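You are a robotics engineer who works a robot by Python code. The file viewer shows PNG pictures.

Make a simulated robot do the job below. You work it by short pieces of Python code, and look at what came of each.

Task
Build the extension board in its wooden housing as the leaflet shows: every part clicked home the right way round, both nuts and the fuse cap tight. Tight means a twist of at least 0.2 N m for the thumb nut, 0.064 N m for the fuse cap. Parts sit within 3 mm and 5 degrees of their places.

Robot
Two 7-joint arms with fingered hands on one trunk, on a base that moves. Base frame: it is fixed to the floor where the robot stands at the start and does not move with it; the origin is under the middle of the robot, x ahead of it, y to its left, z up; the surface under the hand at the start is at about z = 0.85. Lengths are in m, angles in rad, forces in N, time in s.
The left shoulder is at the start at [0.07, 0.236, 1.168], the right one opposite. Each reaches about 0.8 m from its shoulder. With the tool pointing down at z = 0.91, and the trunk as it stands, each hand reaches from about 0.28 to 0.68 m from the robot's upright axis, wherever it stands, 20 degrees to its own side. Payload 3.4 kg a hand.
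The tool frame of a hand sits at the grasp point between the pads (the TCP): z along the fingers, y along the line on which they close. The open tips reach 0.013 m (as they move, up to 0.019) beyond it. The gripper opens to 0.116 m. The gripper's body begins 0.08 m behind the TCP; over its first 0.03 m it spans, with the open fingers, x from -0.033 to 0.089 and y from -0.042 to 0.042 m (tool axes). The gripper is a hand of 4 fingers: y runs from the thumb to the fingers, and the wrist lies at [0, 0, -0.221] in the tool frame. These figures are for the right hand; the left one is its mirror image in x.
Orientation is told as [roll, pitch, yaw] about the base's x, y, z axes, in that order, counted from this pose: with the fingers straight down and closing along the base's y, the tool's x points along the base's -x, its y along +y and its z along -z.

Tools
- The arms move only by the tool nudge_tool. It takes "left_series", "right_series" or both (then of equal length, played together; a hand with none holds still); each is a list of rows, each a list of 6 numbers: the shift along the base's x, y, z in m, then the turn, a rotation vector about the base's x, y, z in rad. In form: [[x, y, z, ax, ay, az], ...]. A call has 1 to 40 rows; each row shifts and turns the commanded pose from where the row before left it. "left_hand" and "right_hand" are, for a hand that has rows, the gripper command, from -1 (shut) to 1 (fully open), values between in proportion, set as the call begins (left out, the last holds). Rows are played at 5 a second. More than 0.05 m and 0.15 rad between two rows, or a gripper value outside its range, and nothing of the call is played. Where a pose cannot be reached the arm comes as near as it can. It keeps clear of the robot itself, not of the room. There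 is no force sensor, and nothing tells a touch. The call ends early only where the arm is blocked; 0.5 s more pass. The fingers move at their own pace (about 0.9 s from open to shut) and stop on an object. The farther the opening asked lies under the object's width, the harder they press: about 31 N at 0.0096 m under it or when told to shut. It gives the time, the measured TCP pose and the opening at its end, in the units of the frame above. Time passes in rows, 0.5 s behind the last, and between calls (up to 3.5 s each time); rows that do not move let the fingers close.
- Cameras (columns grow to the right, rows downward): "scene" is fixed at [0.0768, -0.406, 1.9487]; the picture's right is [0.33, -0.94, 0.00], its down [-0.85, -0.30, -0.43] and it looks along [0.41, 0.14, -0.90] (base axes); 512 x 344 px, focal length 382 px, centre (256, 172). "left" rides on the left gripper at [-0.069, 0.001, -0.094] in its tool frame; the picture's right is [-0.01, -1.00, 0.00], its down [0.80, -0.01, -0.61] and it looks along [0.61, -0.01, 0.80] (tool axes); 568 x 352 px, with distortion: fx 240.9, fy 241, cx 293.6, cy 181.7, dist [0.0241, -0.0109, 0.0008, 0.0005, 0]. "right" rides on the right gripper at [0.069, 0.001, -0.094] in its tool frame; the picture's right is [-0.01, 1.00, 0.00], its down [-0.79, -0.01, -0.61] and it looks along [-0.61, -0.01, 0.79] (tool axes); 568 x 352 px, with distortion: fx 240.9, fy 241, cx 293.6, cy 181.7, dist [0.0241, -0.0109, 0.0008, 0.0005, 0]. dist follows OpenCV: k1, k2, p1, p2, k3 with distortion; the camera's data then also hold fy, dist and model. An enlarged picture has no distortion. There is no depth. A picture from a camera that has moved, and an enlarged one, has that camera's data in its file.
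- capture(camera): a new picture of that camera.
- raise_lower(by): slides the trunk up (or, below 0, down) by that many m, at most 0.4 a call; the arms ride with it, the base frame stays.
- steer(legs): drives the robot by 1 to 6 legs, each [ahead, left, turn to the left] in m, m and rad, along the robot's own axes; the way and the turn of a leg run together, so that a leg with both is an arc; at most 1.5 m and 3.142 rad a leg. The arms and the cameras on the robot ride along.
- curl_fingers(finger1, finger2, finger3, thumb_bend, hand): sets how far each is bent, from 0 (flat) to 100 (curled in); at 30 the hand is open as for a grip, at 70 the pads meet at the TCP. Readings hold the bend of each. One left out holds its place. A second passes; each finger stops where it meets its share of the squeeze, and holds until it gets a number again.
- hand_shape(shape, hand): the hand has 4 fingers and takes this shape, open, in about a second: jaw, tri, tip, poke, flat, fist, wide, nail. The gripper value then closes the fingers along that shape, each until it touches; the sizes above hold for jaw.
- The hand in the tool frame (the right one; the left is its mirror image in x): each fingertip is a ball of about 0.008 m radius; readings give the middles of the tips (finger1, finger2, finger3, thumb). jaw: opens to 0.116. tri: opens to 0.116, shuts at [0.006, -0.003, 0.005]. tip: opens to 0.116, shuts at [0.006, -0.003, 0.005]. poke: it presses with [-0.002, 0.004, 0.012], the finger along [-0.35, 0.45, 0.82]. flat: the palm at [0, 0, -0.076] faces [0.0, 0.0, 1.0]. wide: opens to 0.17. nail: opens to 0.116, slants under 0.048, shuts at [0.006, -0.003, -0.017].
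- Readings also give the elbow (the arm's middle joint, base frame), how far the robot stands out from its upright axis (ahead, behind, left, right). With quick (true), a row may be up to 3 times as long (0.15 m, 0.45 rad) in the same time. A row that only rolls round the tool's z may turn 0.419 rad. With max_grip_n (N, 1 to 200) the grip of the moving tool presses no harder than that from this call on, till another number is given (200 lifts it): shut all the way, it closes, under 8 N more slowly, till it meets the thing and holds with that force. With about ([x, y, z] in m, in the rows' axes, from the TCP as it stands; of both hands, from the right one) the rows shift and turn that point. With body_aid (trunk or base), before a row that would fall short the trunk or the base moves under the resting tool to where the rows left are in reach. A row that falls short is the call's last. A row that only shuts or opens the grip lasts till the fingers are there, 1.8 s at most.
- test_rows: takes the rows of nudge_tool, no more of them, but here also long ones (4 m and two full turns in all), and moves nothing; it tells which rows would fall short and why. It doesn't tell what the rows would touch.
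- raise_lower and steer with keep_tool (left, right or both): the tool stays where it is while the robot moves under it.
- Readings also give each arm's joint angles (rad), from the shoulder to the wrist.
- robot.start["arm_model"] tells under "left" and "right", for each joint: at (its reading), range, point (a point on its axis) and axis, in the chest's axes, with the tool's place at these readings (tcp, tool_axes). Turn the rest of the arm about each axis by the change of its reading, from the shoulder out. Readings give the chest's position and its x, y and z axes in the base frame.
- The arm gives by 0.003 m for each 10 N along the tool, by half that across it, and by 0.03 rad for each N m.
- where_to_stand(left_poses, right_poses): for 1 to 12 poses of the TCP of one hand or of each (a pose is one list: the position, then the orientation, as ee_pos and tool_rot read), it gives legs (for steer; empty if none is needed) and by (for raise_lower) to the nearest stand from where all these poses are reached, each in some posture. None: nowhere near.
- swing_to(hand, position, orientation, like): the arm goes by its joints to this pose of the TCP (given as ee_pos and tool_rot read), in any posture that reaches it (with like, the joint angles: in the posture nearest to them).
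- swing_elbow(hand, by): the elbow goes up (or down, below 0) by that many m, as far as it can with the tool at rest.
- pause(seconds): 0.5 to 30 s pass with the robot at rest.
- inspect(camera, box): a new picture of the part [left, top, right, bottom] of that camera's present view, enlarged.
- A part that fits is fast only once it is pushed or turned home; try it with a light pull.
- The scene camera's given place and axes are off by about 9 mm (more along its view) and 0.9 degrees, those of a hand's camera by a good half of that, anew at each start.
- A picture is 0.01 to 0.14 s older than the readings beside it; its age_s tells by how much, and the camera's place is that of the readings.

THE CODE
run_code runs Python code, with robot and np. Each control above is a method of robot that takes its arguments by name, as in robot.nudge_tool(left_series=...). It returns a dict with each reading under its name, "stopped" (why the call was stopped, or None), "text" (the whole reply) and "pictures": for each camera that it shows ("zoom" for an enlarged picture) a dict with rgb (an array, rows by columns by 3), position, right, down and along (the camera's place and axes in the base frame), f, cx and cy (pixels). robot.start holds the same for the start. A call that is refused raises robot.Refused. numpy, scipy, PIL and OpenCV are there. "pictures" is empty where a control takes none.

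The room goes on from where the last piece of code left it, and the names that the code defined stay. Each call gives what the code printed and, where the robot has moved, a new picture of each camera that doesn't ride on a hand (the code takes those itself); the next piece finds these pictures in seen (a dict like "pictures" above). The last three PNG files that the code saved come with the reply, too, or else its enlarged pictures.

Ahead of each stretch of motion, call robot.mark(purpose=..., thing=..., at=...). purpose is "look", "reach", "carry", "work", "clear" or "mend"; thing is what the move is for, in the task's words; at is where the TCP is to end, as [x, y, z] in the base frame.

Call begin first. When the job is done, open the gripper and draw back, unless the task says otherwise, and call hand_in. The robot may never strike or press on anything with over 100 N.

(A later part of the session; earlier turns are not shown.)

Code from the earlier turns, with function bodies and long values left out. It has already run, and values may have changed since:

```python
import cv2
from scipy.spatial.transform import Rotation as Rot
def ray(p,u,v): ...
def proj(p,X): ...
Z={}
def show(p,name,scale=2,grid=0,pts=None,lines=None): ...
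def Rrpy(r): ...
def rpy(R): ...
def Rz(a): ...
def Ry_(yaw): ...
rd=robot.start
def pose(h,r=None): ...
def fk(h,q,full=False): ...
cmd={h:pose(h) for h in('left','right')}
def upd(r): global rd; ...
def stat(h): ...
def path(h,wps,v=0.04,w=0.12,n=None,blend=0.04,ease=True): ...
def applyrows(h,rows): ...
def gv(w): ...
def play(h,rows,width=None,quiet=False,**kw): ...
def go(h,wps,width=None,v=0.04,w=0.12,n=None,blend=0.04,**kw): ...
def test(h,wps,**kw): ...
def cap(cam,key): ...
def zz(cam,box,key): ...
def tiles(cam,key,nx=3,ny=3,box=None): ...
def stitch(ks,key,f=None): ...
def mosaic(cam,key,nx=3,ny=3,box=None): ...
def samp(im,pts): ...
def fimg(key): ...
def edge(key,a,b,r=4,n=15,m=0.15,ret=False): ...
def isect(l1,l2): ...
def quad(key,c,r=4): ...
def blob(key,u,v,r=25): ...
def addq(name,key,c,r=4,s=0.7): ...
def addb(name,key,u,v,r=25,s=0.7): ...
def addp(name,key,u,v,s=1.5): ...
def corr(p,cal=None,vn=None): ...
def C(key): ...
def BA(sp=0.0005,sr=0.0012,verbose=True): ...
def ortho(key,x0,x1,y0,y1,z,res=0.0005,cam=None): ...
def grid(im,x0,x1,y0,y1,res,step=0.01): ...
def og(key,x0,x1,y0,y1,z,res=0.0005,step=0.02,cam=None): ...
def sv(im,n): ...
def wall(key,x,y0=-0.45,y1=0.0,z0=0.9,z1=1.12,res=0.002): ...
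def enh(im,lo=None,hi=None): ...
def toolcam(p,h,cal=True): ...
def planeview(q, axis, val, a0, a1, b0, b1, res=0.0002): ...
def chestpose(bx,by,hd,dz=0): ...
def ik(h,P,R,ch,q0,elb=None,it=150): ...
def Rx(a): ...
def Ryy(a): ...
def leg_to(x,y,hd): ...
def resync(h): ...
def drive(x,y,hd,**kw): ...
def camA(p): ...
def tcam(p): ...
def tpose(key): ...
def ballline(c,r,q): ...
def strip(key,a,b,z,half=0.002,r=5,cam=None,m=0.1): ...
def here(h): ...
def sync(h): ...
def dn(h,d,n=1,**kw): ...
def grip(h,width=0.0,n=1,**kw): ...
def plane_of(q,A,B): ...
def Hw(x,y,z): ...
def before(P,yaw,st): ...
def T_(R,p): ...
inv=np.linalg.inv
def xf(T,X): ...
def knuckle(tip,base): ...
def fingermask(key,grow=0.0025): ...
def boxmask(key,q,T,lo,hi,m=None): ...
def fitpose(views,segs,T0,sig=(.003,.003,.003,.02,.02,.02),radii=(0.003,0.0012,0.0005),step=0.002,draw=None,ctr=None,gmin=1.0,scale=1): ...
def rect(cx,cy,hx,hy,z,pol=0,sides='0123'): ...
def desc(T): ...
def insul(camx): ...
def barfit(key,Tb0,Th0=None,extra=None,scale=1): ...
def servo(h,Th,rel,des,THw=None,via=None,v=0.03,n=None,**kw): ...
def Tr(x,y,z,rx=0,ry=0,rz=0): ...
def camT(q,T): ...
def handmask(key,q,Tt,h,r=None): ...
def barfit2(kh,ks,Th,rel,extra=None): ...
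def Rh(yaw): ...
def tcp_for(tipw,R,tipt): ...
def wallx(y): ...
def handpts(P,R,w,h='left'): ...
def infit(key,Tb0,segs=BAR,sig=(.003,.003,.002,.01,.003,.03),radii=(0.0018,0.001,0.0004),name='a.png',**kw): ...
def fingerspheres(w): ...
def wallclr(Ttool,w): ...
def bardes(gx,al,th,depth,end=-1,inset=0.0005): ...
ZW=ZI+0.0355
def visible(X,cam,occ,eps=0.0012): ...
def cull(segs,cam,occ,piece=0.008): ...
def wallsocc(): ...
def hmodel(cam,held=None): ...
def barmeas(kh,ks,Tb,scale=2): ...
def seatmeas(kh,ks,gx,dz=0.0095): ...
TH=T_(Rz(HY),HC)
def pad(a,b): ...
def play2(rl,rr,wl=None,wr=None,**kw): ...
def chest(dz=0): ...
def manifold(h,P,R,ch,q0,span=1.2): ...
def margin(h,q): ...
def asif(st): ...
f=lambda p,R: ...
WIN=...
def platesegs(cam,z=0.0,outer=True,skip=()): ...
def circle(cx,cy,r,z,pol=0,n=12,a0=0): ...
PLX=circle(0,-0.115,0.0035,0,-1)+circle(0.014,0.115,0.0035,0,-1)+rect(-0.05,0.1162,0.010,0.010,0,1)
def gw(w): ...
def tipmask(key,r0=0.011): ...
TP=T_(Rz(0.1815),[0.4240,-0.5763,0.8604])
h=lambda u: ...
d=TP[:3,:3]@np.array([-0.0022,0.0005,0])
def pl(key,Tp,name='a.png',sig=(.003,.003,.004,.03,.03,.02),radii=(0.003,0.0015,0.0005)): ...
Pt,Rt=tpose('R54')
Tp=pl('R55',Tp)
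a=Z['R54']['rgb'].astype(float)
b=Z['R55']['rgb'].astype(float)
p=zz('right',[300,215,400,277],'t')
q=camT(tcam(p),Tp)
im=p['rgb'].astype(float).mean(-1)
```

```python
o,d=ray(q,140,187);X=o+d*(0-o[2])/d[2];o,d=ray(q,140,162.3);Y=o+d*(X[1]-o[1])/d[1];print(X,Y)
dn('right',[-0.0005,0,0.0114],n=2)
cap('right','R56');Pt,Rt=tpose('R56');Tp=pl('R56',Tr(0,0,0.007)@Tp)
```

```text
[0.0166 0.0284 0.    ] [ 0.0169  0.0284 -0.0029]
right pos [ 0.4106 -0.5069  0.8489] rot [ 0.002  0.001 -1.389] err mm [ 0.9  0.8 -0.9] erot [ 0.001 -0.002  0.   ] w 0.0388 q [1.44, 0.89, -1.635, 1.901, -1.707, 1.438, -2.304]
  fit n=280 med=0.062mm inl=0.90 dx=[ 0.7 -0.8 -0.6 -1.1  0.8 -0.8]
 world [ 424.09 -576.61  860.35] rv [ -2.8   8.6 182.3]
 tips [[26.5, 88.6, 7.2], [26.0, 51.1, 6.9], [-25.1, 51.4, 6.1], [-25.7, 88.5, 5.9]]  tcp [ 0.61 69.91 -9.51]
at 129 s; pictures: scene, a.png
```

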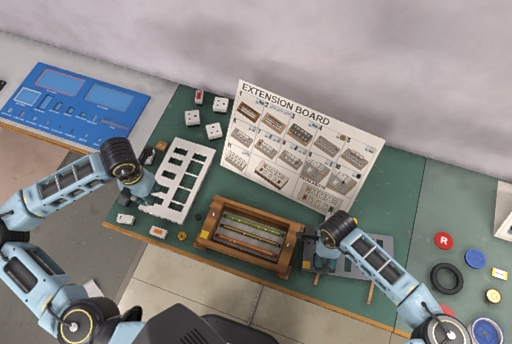

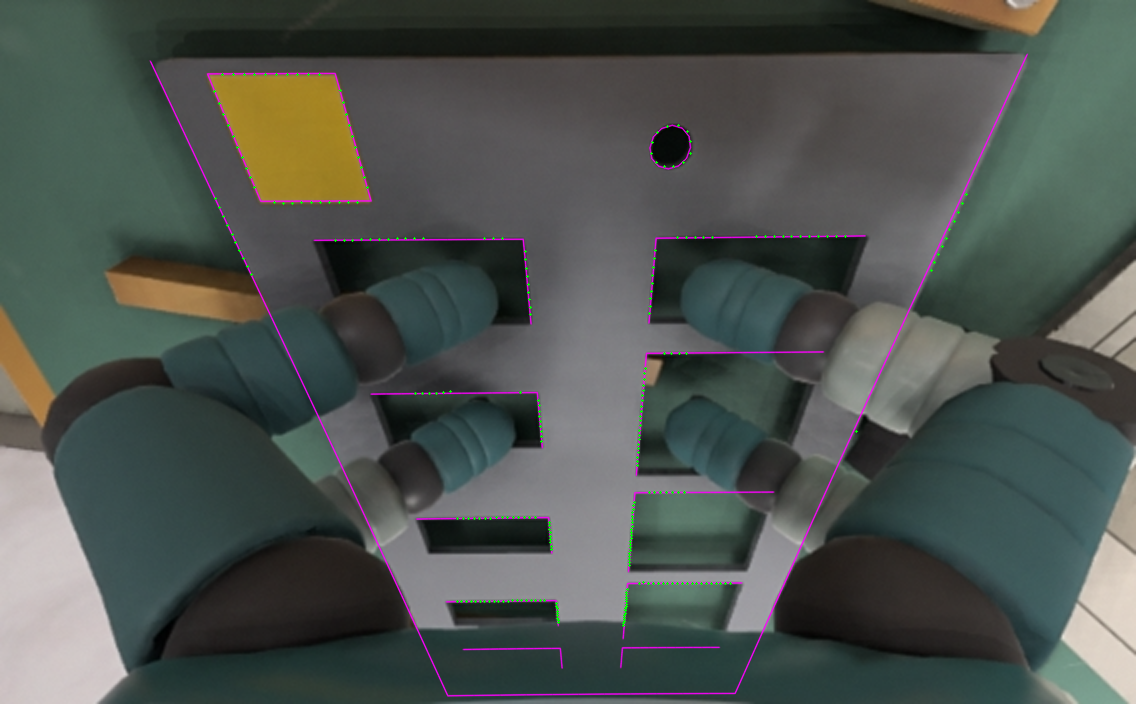

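```python
grip('right',0.0,max_grip_n=12)
cap('right','R57');Tp=pl('R57',Tp);print(rd['right_fingertips'])
```

```text
right pos [ 0.4105 -0.5067  0.8521] rot [ 0.002  0.001 -1.389] err mm [0.8 1.  2.3] erot [ 0.001 -0.002  0.   ] w 0.0132 q [1.44, 0.89, -1.635, 1.901, -1.705, 1.438, -2.304]
  fit n=227 med=0.072mm inl=0.88 dx=[ 0.5  0.2 -0.9 -2.2 -1.  -3.8]
 world [ 424.66 -576.57  862.11] rv [ -2.6   5.7 178.6]
 tips [[15.2, 89.3, 8.0], [16.0, 50.4, 8.1], [-14.6, 50.3, 7.4], [-13.6, 88.8, 8.7]]  tcp [ 0.06 69.73 -8.6 ]
[[0.0195, 0.0154, -0.0164], [-0.0194, 0.016, -0.0166], [-0.0193, -0.0146, -0.0162], [0.0192, -0.0134, -0.0173]]
at 131 s; pictures: scene, a.png
```

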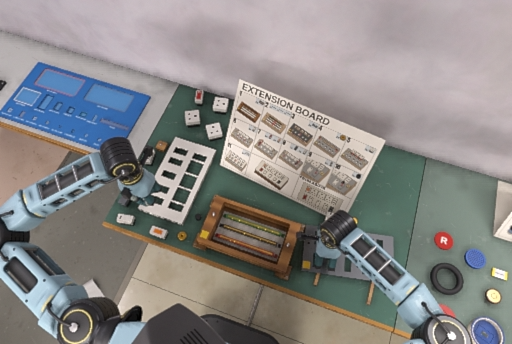

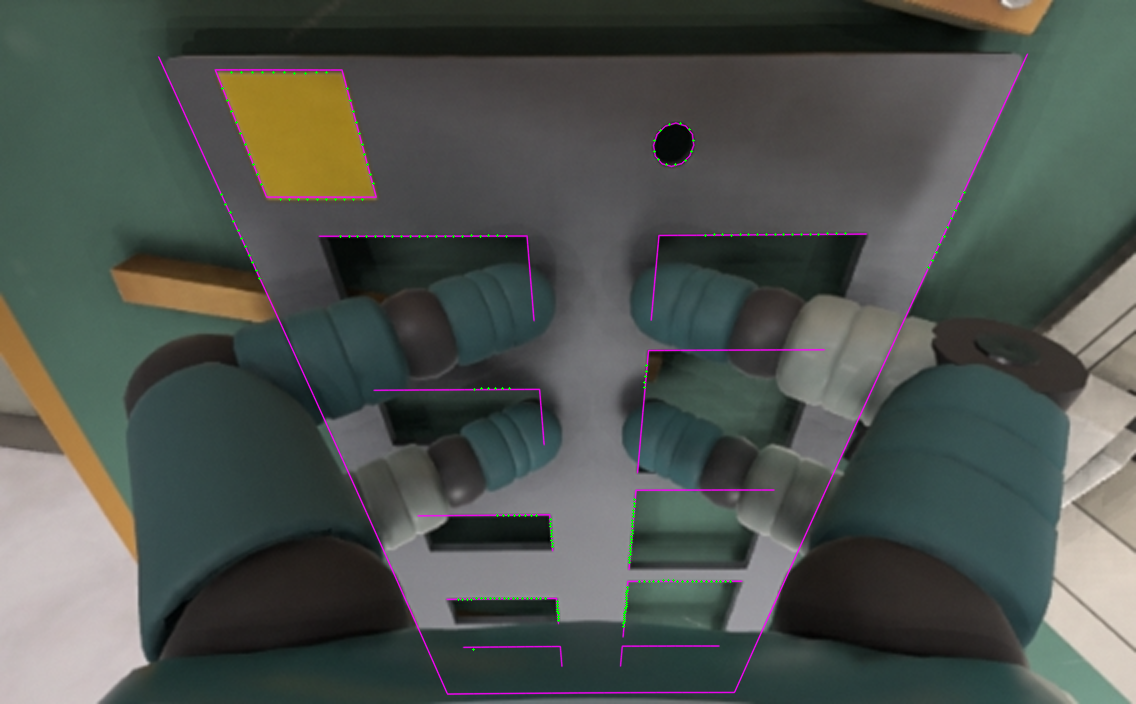

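```python
robot.mark(purpose='carry',thing='grey plate',at=[0.3846,-0.22,0.885])
play('right',[[-0.001,0,0.003,0,0,0],[-0.0015,0,0.004,0,0,0],[-0.0015,0,0.004,0,0,0]])
cap('right','R58');Tp=pl('R58',Tp);print(rd['right_fingertips'])
```

```text
right pos [ 0.4078 -0.5083  0.8612] rot [ 0.     0.002 -1.391] err mm [ 2.1 -0.6  0.4] erot [ 0.002  0.    -0.002] w 0.0132 q [1.456, 0.908, -1.623, 1.927, -1.689, 1.459, -2.299]
  fit n=228 med=0.066mm inl=0.90 dx=[ 0.1 -0.  -0.   2.1  4.9  0.1]
 world [ 420.35 -577.78  870.62] rv [ -1.9  12.8 177.6]
 tips [[15.1, 89.3, 8.0], [15.9, 50.4, 8.2], [-14.7, 50.3, 7.4], [-13.7, 88.8, 8.6]]  tcp [ 0.01 69.73 -8.57]
[[0.0195, 0.0154, -0.0164], [-0.0194, 0.016, -0.0166], [-0.0193, -0.0146, -0.0162], [0.0192, -0.0134, -0.0173]]
at 132 s; pictures: scene, a.png
```

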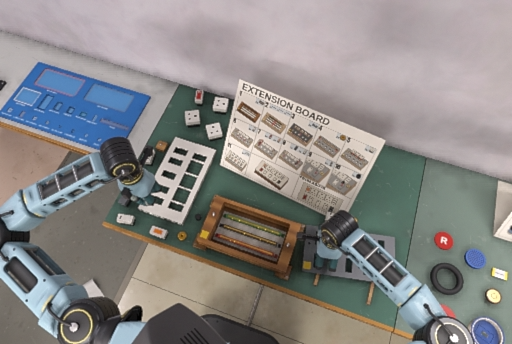

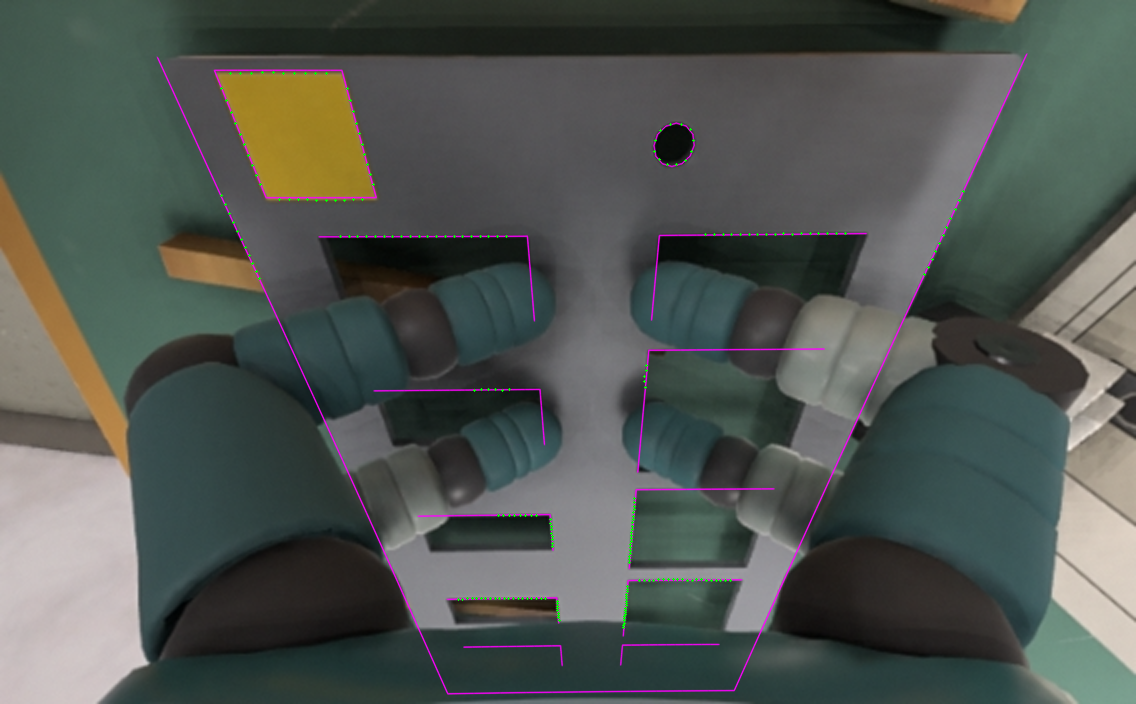

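```python
Tdes=TH@Tr(0,0,0.9125)@inv(Tp)
P=Tdes[:3,3];R=Tdes[:3,:3];print(P,rpy(R))
p0,R0=cmd['right']
Rm=Rot.from_rotvec(Rot.from_matrix(R@R0.T).as_rotvec()*0.6).as_matrix()@R0
wps=[(p0+[-0.012,0,0.012],R0),(np.array([0.385,-0.505,0.917]),Rm),(P+[0,-0.15,0.014],R),(P+[0,-0.01,0.012],R),(P,R)]
test('right',wps,v=0.022,blend=0.02)
go('right',wps,v=0.022,blend=0.02)
cap('right','R59');Tp=pl('R59',Tp)
zz('scene',[190,185,320,290],'S59');show(Z['S59'],'b.png',2)
```

```text
[ 0.3846 -0.2197  0.9039] [ 0.0119  0.0005 -1.585 ]
every row is in reach
right fingertips at the last pose, as now bent (base frame): [[0.402, -0.201, 0.922], [0.401, -0.239, 0.922], [0.371, -0.238, 0.922], [0.372, -0.2, 0.922]]
right pos [ 0.3872 -0.2194  0.9046] rot [ 0.01  -0.004 -1.582] err mm [2.6 0.3 0.7] erot [-0.005  0.002  0.003] w 0.0131 q [1.536, -0.033, -1.581, 1.386, -1.618, 1.555, -1.712]
  fit n=237 med=0.061mm inl=0.74 dx=[  0.   -0.   -0.1  10.1 -10.5   1.5]
 world [ 386.07 -291.63  912.54] rv [  5.9  -9.2 -12.3]
 tips [[15.2, 89.4, 7.7], [15.9, 50.5, 8.3], [-14.7, 50.4, 7.9], [-13.6, 89.0, 8.6]]  tcp [-0.11 69.65 -8.5 ]
at 137 s; pictures: scene, a.png, b.png
```

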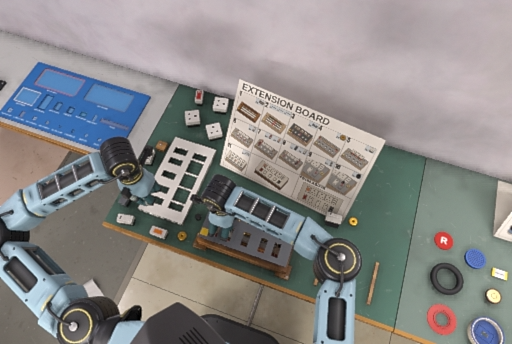

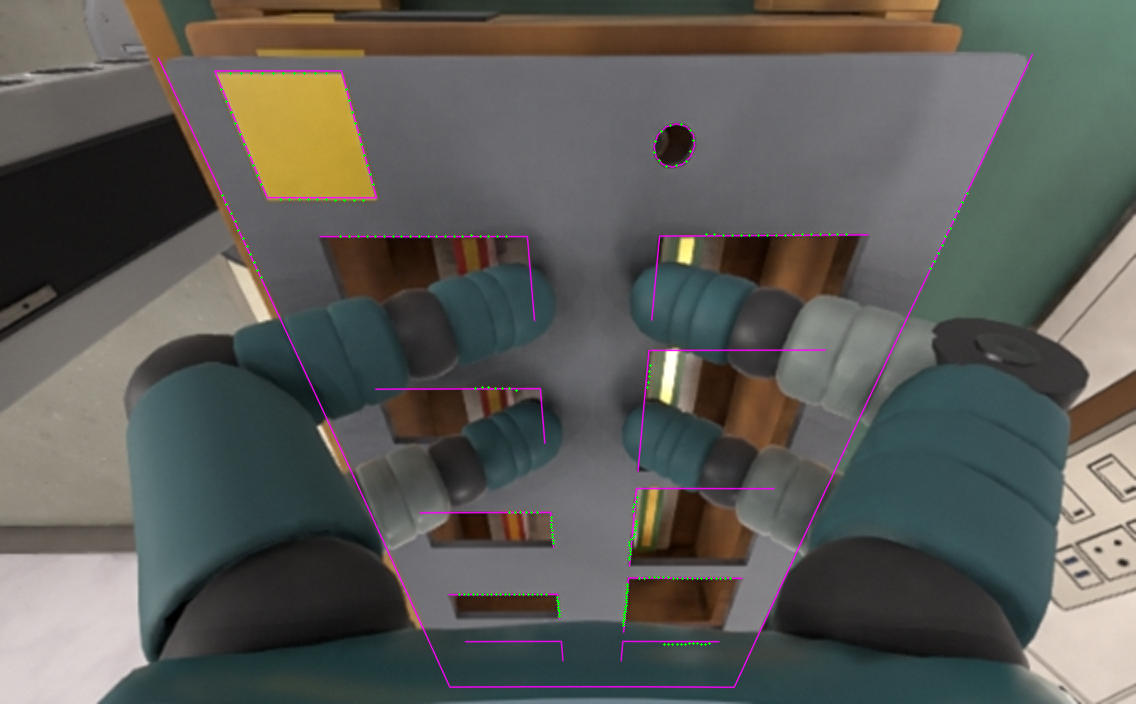

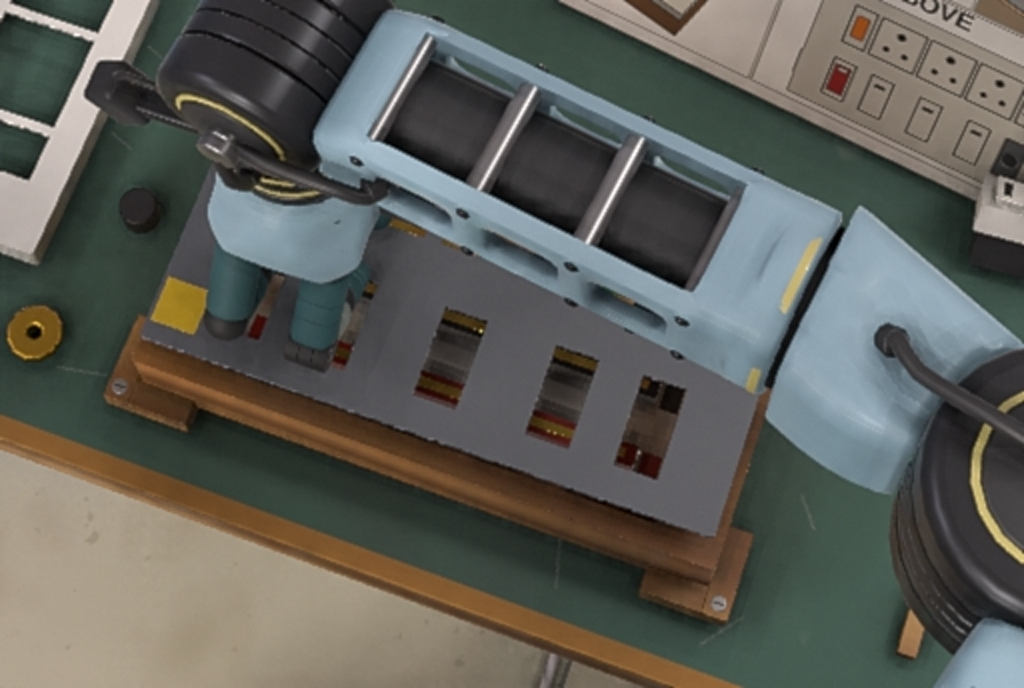

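```python
mosaic('right','mR59',3,3);print(Z['mR59']['rgb'].shape)
def platemask(key,q,Tpl,grow=0.0012):
    m=np.zeros(Z[key]['rgb'].shape[:2],np.uint8)
    def poly(cx,cy,hx,hy,z): return np.round(proj(q,xf(Tpl,np.vstack([np.linspace(a,b,12) for a,b,_ in rect(cx,cy,hx,hy,z)])))).astype(np.int32)
    for z in(0,-0.003):
        mm=np.zeros_like(m);cv2.fillPoly(mm,[poly(0,0,0.068+grow,0.128+grow,z)],1)
        for k in 'sb':
            for cx,cy,hx,hy in WIN[k]: cv2.fillPoly(mm,[poly(cx,cy,hx-grow,hy-grow,z)],0)
        m|=mm
    return m>0
def fmask(key,grow=0.003):
    m=fingermask(key,grow);q=tcam(Z[key]);sx=1 if Z[key]['cam']=='right' else -1
    P=np.array([[0.033*sx,y,-0.076] for y in np.linspace(-0.045,0.045,9)]);uv=proj(q,P);H,W=m.shape
    v=proj(q,np.array([q['position']+q['along']+q['down']*0.525]))[0,1];m[int(v):]=True
    return m
key='mR59';q=tcam(Z[key]);fm=fmask(key);dr={}
Tp=fitpose([(key,q,fm)],platesegs(xf(inv(Tp),q['position']))+PLX[12:24]+rect(0,0,0.068,0.128,0,0,'2'),Tp,sig=(.003,.003,.004,.03,.03,.02),radii=(0.0015,0.0006,0.0003),draw=dr,ctr=(0,.07,0))
Pt,Rt=tpose('R59');Th=inv(T_(Rt,Pt))@TH
ch=xf(inv(Th),q['position'])
segs=cull(rect(0,0,0.072,0.132,ZW,0,'123')+rect(0,0,0.0605,0.102,ZW,0,'013'),ch,[])+hmodel(ch)
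Th=fitpose([(key,q,fm|platemask(key,q,Tp))],segs,Th,sig=(.003,.003,.002,.006,.006,.01),radii=(0.003,0.0012,0.0005),draw=dr,ctr=(0,0.07,ZW))
rel=inv(Th)@Tp;print(desc(rel));print('holes',xf(rel,[[0.014,0.115,0],[0,-0.115,0]]))
sv(dr[key],'a.png')
```

```text
(1013, 1651, 3)
  fit n=254 med=0.042mm inl=0.86 dx=[0.2 0.1 0.2 0.3 0.9 0.7]
  fit n=188 med=0.018mm inl=0.88 dx=[-0.7 -3.1  0.5 -0.8  4.4  0.5]
[  3.75   1.   912.13] rv [  7.1 -12.7   7.4]
holes [[ 0.0169  0.1161  0.9131]
 [ 0.0046 -0.114   0.9113]]
at 137 s; pictures: a.png
```

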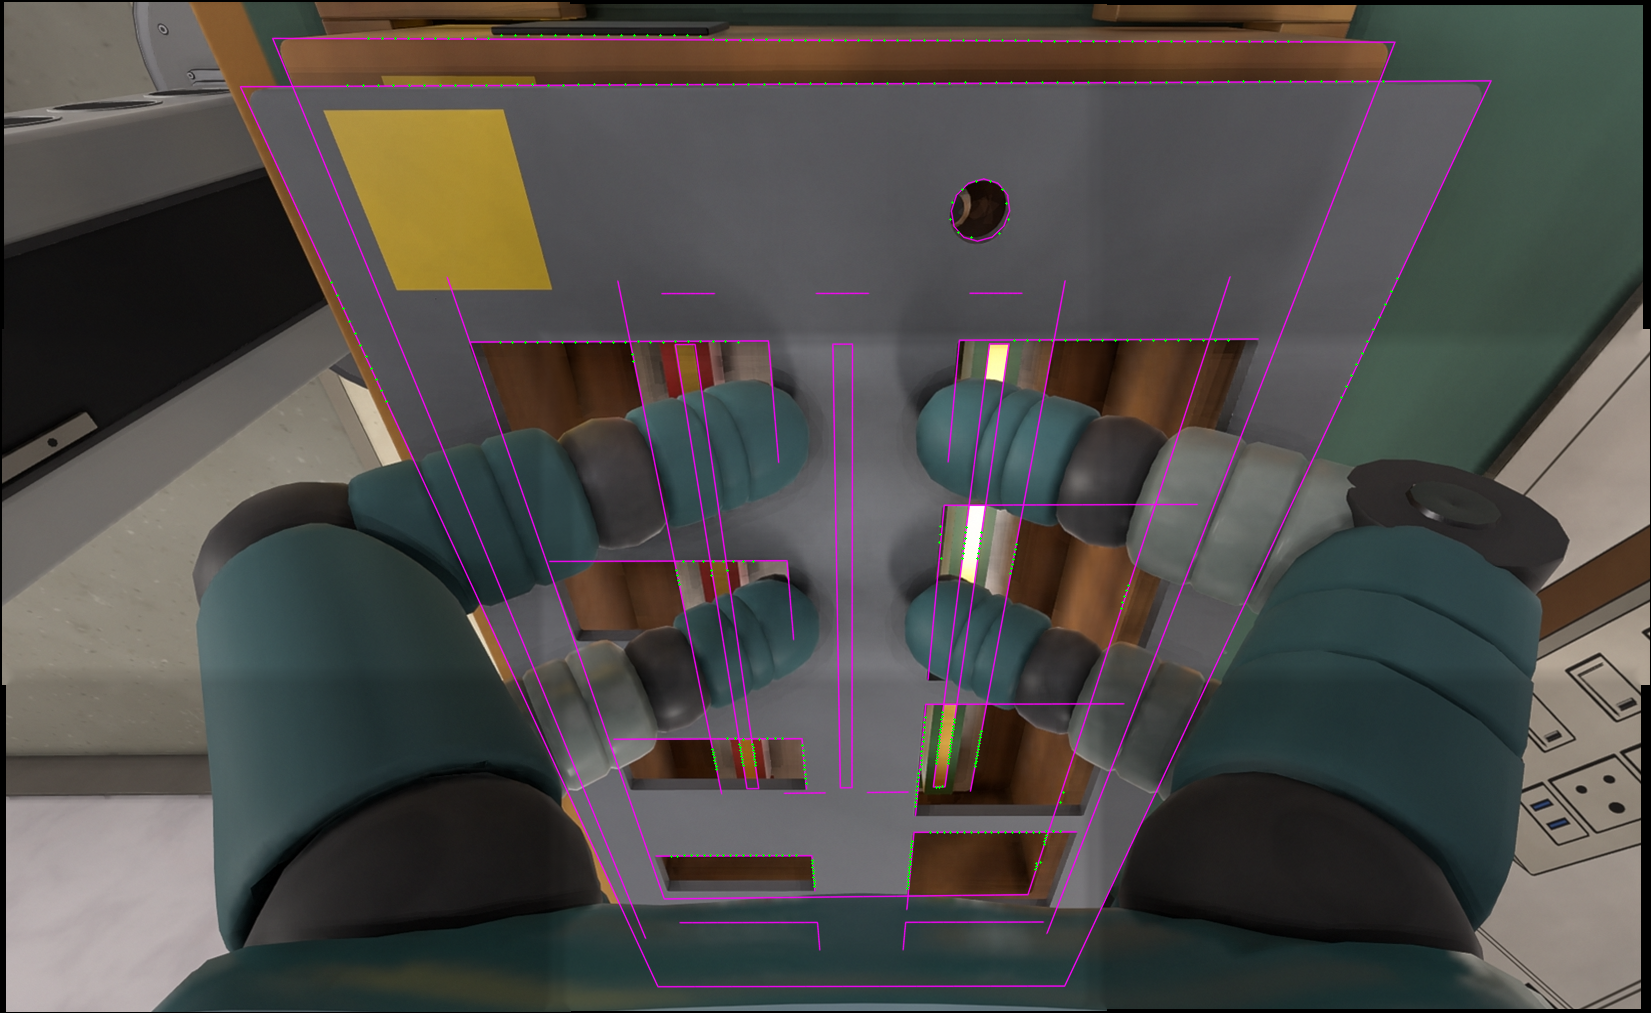

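```python
p=zz('right',[305,52,369,92],'t');q=tcam(p)
def circ(T,cx,cy,r,z,n=40): return xf(T,[[cx+r*np.cos(a),cy+r*np.sin(a),z] for a in np.linspace(0,2*np.pi,n)])
q2=dict(q);q2['rgb']=np.clip(p['rgb'].astype(float)*2.2,0,255).astype(np.uint8)
show(q2,'a.png',2,lines=[circ(Th,0.014,0.115,0.003,0.904),circ(Th,0.014,0.115,0.0015,0.9055),circ(Tp,0.014,0.115,0.0035,0)])
show(q2,'b.png',2)
```

```text
at 137 s; pictures: a.png, b.png
```

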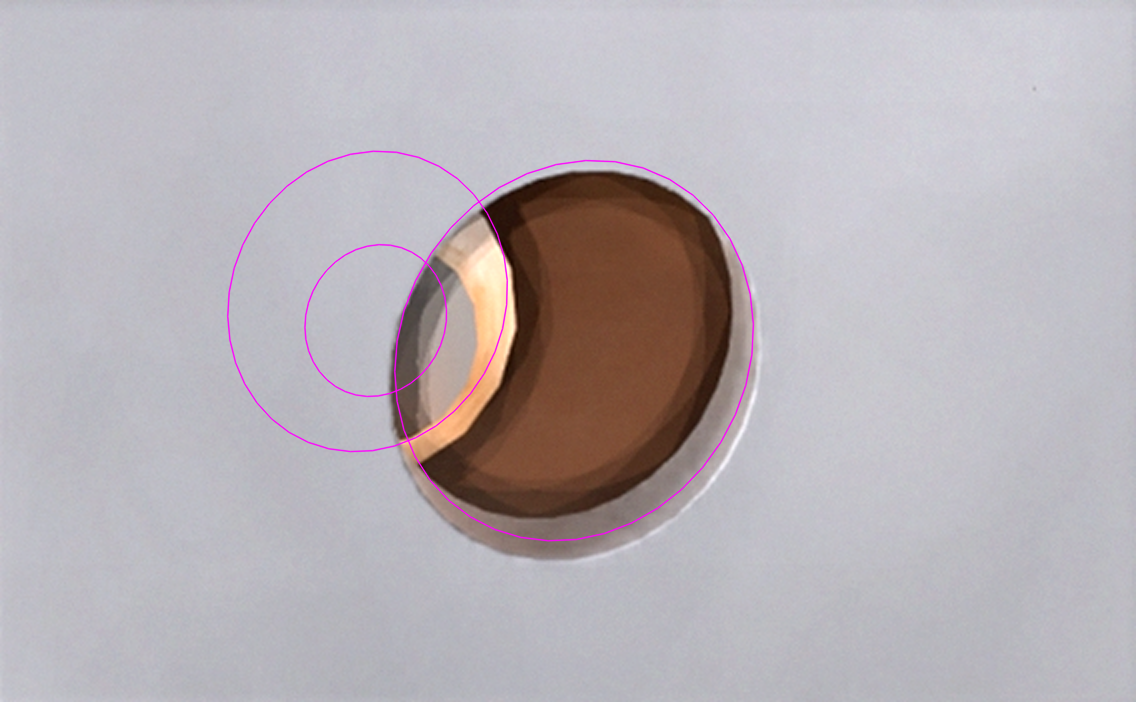

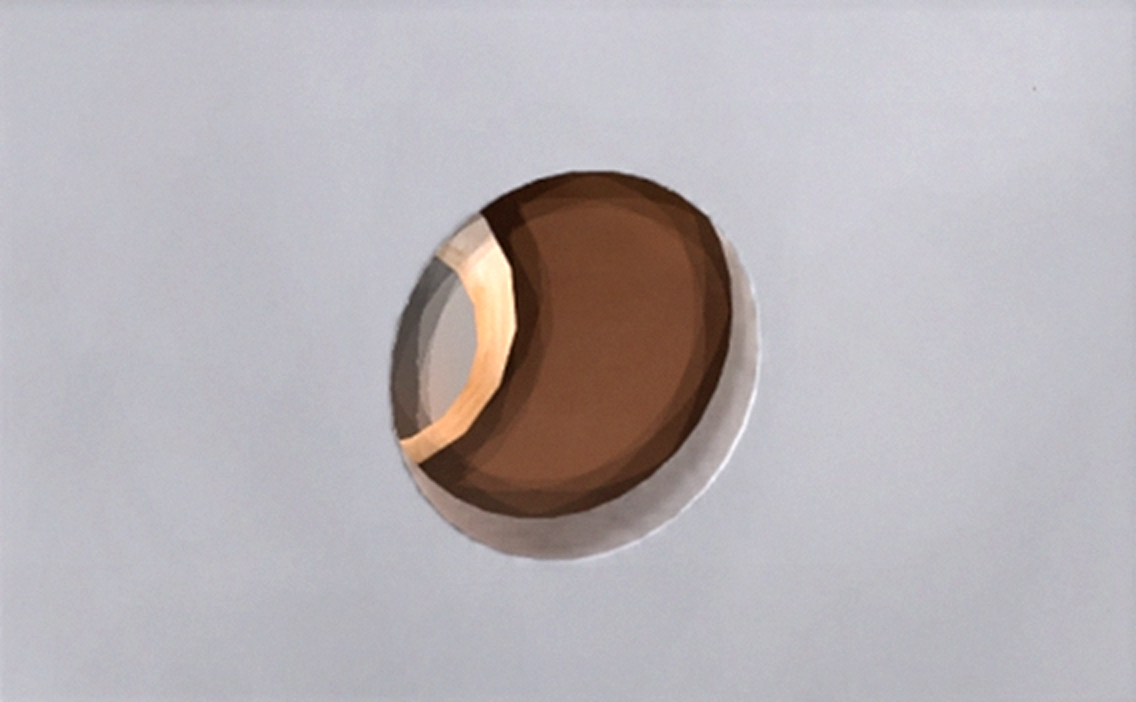

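```python
def platemeas(key,Tp,Th,mos=True,name='a.png'):
    if mos: mosaic('right',key,2,2,[60,0,520,320])
    else: cap('right',key)
    q=tcam(Z[key]);fm=fmask(key);dr={}
    Tp=fitpose([(key,q,fm)],platesegs(xf(inv(Tp),q['position']))+PLX[12:24]+rect(0,0,0.068,0.128,0,0,'2'),Tp,sig=(.003,.003,.004,.03,.03,.02),radii=(0.002,0.0008,0.0003),draw=dr,ctr=(0,.07,0))
    ch=xf(inv(Th),q['position'])
    segs=cull(rect(0,0,0.072,0.132,ZW,0,'123')+rect(0,0,0.0605,0.102,ZW,0,'013'),ch,[])+hmodel(ch)
    Th=fitpose([(key,q,fm|platemask(key,q,Tp))],segs,Th,sig=(.003,.003,.002,.006,.006,.01),radii=(0.002,0.001,0.0005),draw=dr,ctr=(0,0.07,ZW))
    rel=inv(Th)@Tp;print(desc(rel));print('holes',np.round(xf(rel,[[0.014,0.115,0],[0,-0.115,0]])*1000,2).tolist())
    sv(dr[key],name);return Tp,Th,rel
des=Tr(0,0,0.9100)
servo('right',Th,rel,des,n=3)
Tp,Th,rel=platemeas('mR60',Tp,Tp@inv(des))
```

```text
move [-3.36 -0.99 -2.61] [-6.8 12.8 -7.4]
right pos [ 0.3817 -0.2208  0.9026] rot [ 0.003 -0.006 -1.59 ] err mm [ 0.5 -0.2  1.3] erot [ 0.    -0.004  0.002] w 0.0131 q [1.529, -0.03, -1.583, 1.4, -1.614, 1.557, -1.695]
  fit n=253 med=0.031mm inl=0.89 dx=[-0.2  0.   0.2  0.8 -0.4  0.9]
  fit n=135 med=0.026mm inl=0.90 dx=[ 0.9  1.4  0.2 -4.1  3.2  0.9]
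[ -1.21  -1.46 909.65] rv [ 4.8 -3.6  0.1]
holes [[12.78, 113.54, 910.26], [-1.2, -116.46, 909.09]]
at 138 s; pictures: scene, a.png
```

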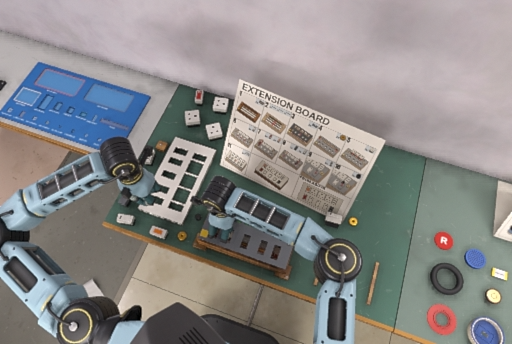

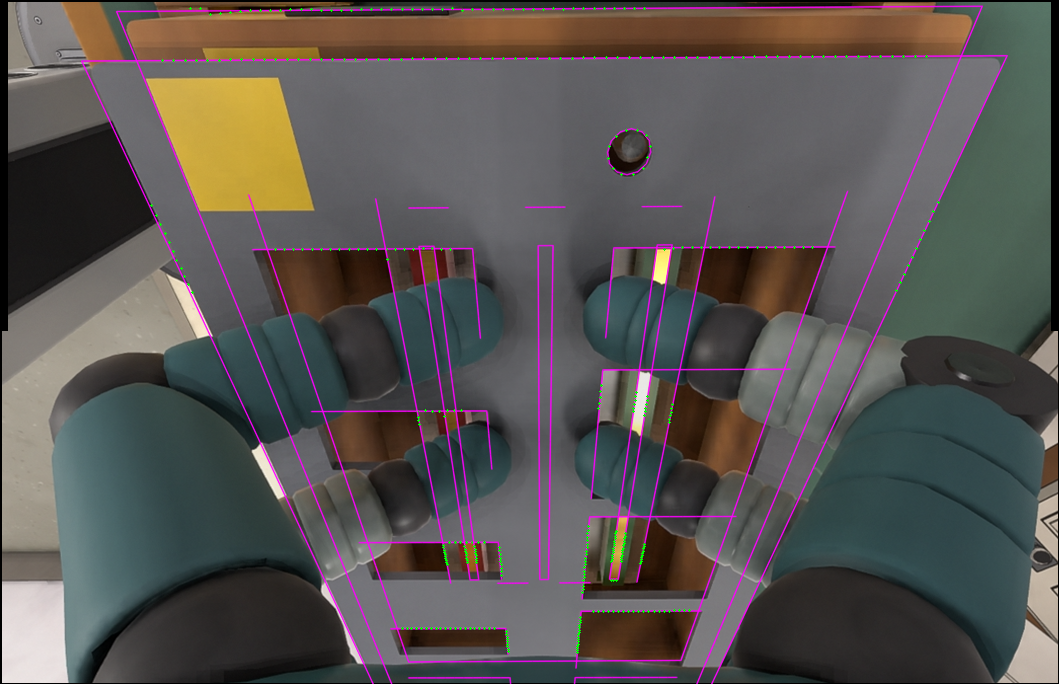

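```python
p=zz('right',[305,52,369,92],'t');q=tcam(p)
q2=dict(q);q2['rgb']=np.clip(p['rgb'].astype(float)*2.2,0,255).astype(np.uint8)
Th2=Th@Tr(0,-0.0014,0)
show(q2,'a.png',2,lines=[circ(Th2,0.014,0.115,0.003,0.9045),circ(Th2,0.014,0.115,0.002,0.9055),circ(Tp,0.014,0.115,0.0035,0)])
```

```text
at 138 s; pictures: a.png
```

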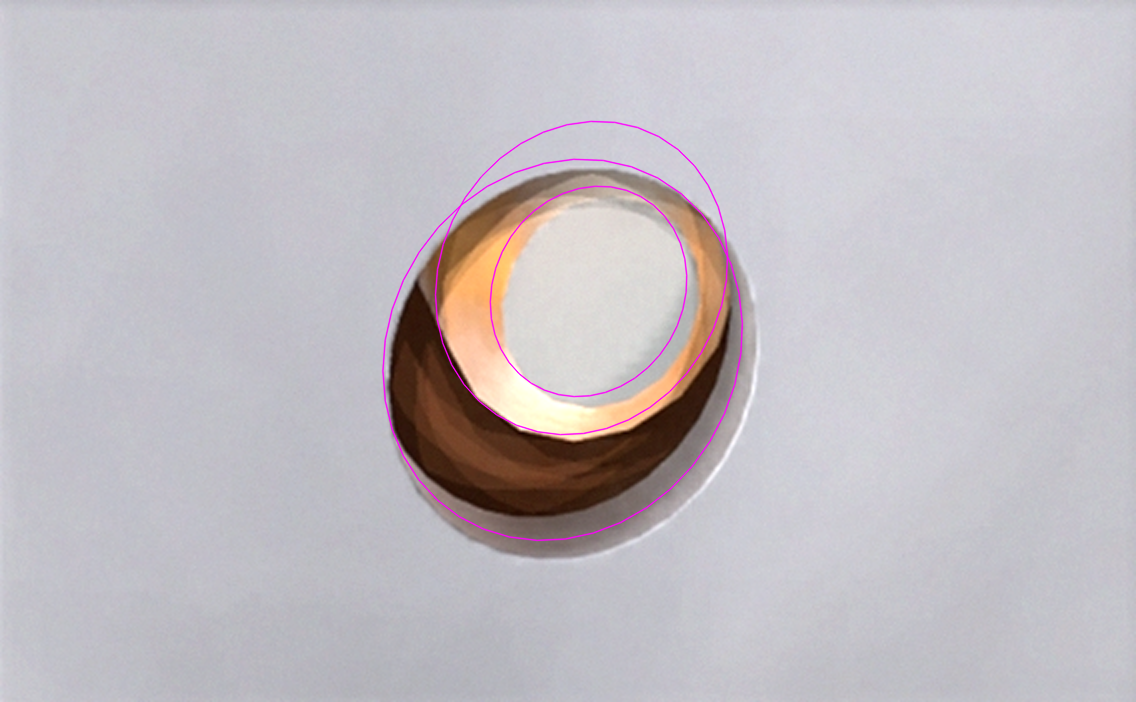

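```python
Th=Th2
play('right',[[0.0008,0.0001,-0.001,-0.003,0.002,0],[0,0,-0.002,0,0,0]])
def quick(key,Tp,Th):
    cap('right',key);q=tcam(Z[key]);fm=fmask(key);dr={}
    Tp=fitpose([(key,q,fm)],platesegs(xf(inv(Tp),q['position']))+PLX[12:24]+rect(0,0,0.068,0.128,0,0,'2'),Tp,sig=(.003,.003,.004,.03,.03,.02),radii=(0.002,0.0008,0.0004),draw=dr,ctr=(0,.07,0),scale=2)
    ch=xf(inv(Th),q['position'])
    segs=cull(rect(0,0,0.072,0.132,ZW,0,'13')+rect(0,0,0.0605,0.102,ZW,0,'013'),ch,[])+hmodel(ch)
    Th=fitpose([(key,q,fm|platemask(key,q,Tp))],segs,Th,sig=(.003,.0005,.002,.003,.003,.01),radii=(0.002,0.001,0.0005),draw=dr,ctr=(0,0.07,ZW),scale=2)
    rel=inv(Th)@Tp;print(desc(rel));print('holes',np.round(xf(rel,[[0.014,0.115,0],[0,-0.115,0]])*1000,2).tolist());print('Tp',desc(Tp))
    sv(dr[key],'a.png');return Tp,Th,rel
print('Tp',desc(Tp))
Tp,Th,rel=quick('R61',Tp,Tr(0,0,-0.003)@Th)
p=zz('right',[305,52,369,92],'t');q2=dict(p);q2['rgb']=np.clip(p['rgb'].astype(float)*2.2,0,255).astype(np.uint8);show(q2,'b.png',1)
```

```text
right pos [ 0.3828 -0.2213  0.8984] rot [ 0.001 -0.006 -1.59 ] err mm [ 0.8 -0.8  0.1] erot [ 0.003 -0.004  0.002] w 0.0131 q [1.525, -0.03, -1.588, 1.396, -1.618, 1.552, -1.698]
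Tp [-69.57  -0.06  -8.07] rv [-2212.7 -2217.8     9.6]
  fit n=244 med=0.052mm inl=0.96 dx=[ 0.  -0.  -0.3 -0.4 -3.  -1.7]
  fit n=93 med=0.075mm inl=0.91 dx=[-0.8  0.8  0.3  2.1  3.   0.3]
[ -0.55  -0.86 906.3 ] rv [ 2.3 -9.5 -2. ]
holes [[13.67, 114.12, 906.7], [-0.78, -115.85, 906.03]]
Tp [-69.59  -0.19  -7.83] rv [-2212.5 -2221.4    12.4]
at 139 s; pictures: scene, a.png, b.png
```

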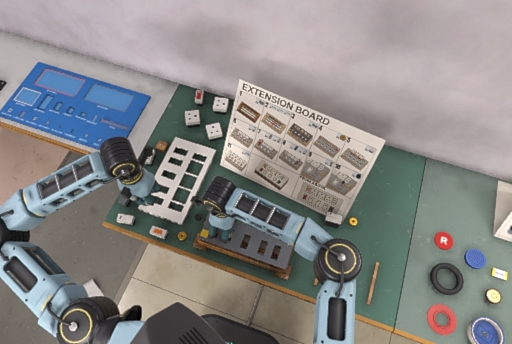

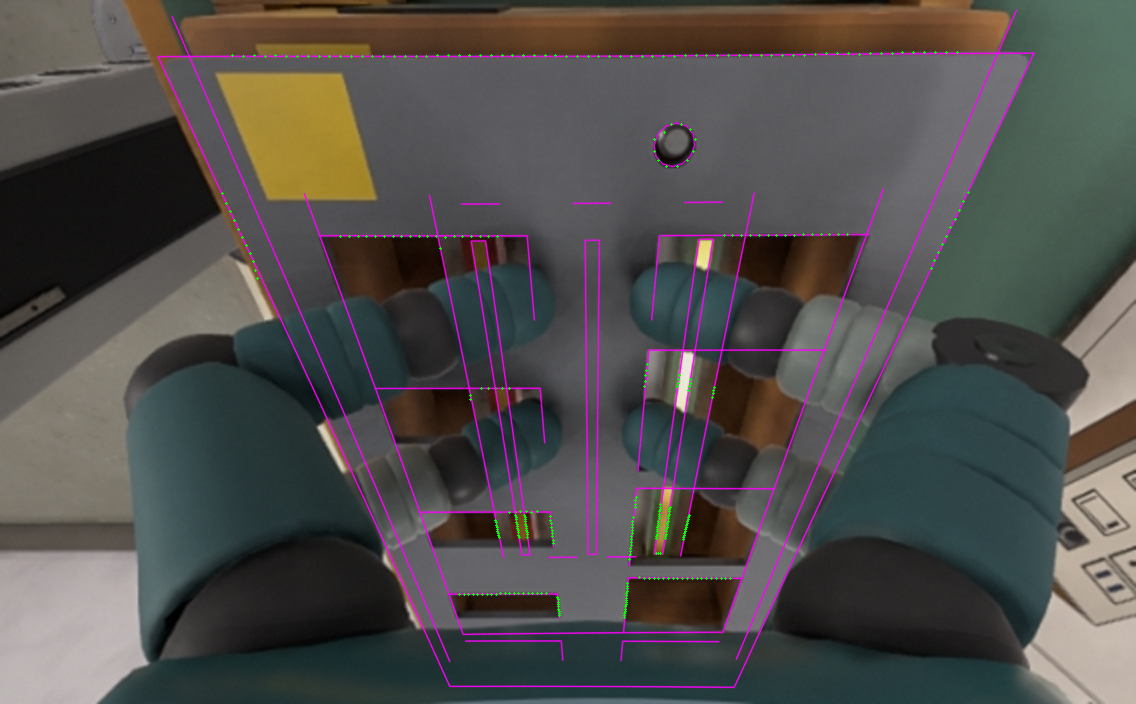

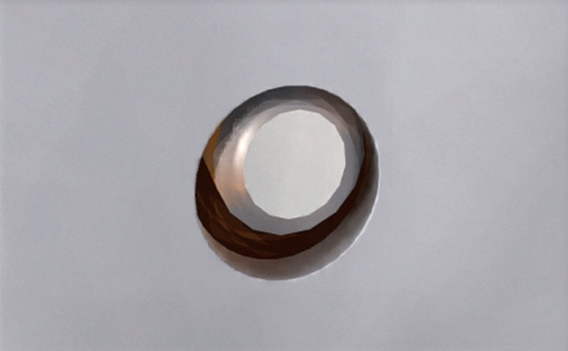

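```python
play('right',[[0.0002,0.0005,-0.003,-0.002,0.003,0.001],[0,0,-0.003,0,0.002,0],[0,0,-0.003,0,0,0],[0,0,-0.002,0,0,0]])
Tp,Th,rel=quick('R62',Tp,Tp@inv(Tr(0,0,0.8965)))
zz('scene',[190,185,320,290],'S62');show(Z['S62'],'b.png',2)
```

```text
right pos [ 0.3837 -0.22    0.8893] rot [-0.007 -0.01  -1.59 ] err mm [1.5 0.  2. ] erot [ 0.002 -0.001  0.001] w 0.0131 q [1.508, -0.042, -1.6, 1.37, -1.623, 1.539, -1.712]
  fit n=238 med=0.049mm inl=0.87 dx=[ 0.  -0.1  0.2  4.  -4.1 -0.3]
  fit n=119 med=0.072mm inl=1.00 dx=[-0.4  0.  -0.5 -4.3  0.4  0.7]
[  0.34  -0.08 896.63] rv [ 8.3 -4.5 -1. ]
holes [[14.45, 114.9, 897.65], [0.23, -115.08, 895.67]]
Tp [-69.66  -0.16  -7.77] rv [-2212.1 -2221.8    21.5]
at 140 s; pictures: scene, a.png, b.png
```

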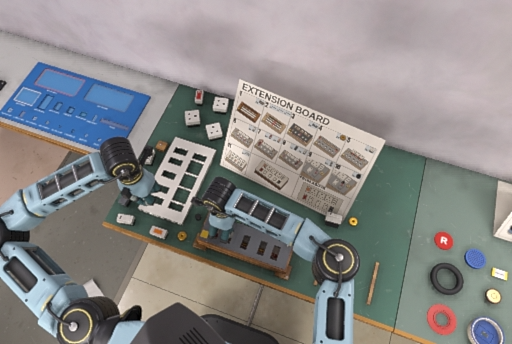

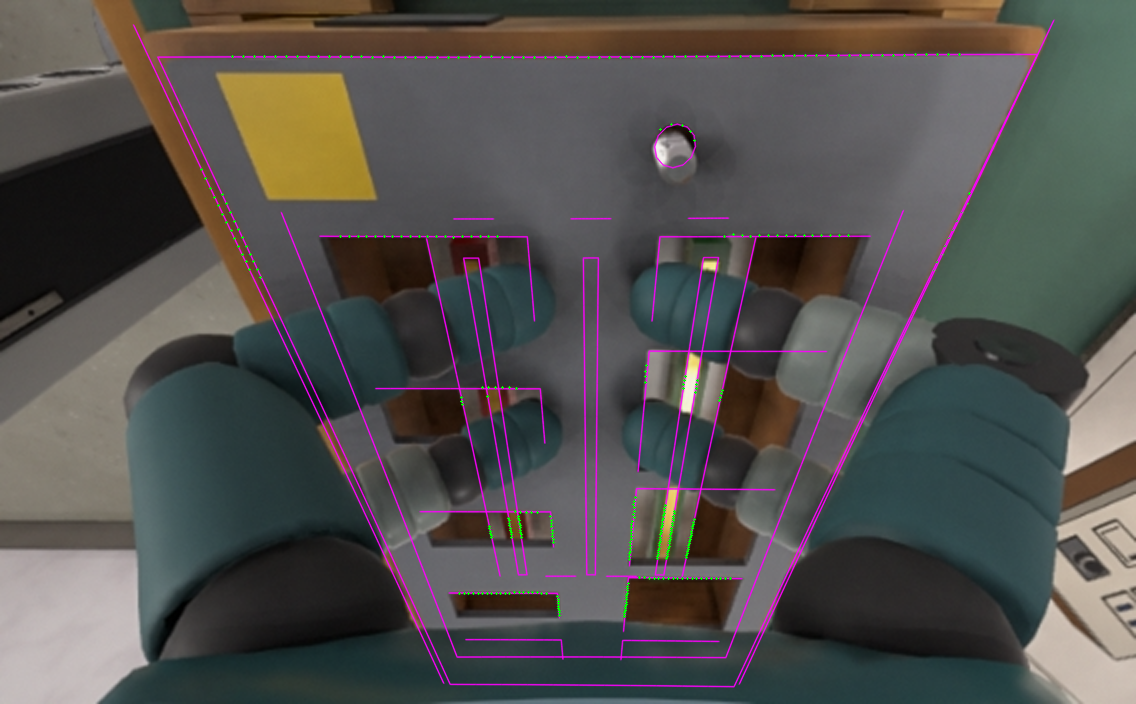

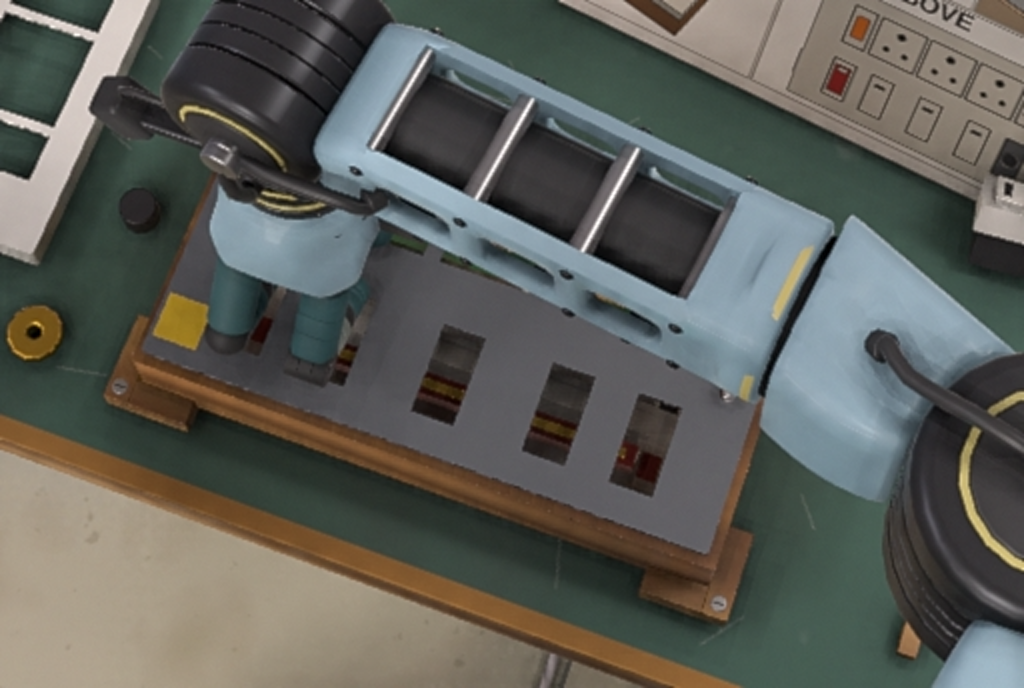

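```python
robot.mark(purpose='work',thing='grey plate',at=[0.384,-0.22,0.887])
Tp,Th,rel=platemeas('mR62',Tp,Th,name='c.png') if False else (Tp,Th,rel)
zz('right',[305,52,369,100],'s62')
dn('right',[0,0,-0.009],n=3)
Tp,Th,rel=quick('R63',Tp,Th)
zz('right',[305,52,369,100],'s63')
sv(np.hstack([Z['s62']['rgb'],Z['s63']['rgb']]),'b.png')
```

```text
right pos [ 0.3831 -0.2193  0.8876] rot [-0.003 -0.007 -1.589] err mm [0.9 0.7 9.3] erot [ 0.005 -0.005  0.002] w 0.0141 q [1.504, -0.045, -1.606, 1.365, -1.628, 1.534, -1.712]
  fit n=238 med=0.059mm inl=0.95 dx=[ 0.4 -0.   0.5 -4.8  5.   1.2]
  fit n=116 med=0.068mm inl=0.94 dx=[ 0.4  0.   1.2 -2.5  2.  -0.1]
[  0.42  -0.12 896.08] rv [ 6.  -1.5  0.4]
holes [[14.38, 114.88, 896.79], [0.47, -115.12, 895.38]]
Tp [-69.7    0.27  -8.63] rv [-2213.4 -2220.3    10.6]
at 141 s; pictures: scene, a.png, b.png
```

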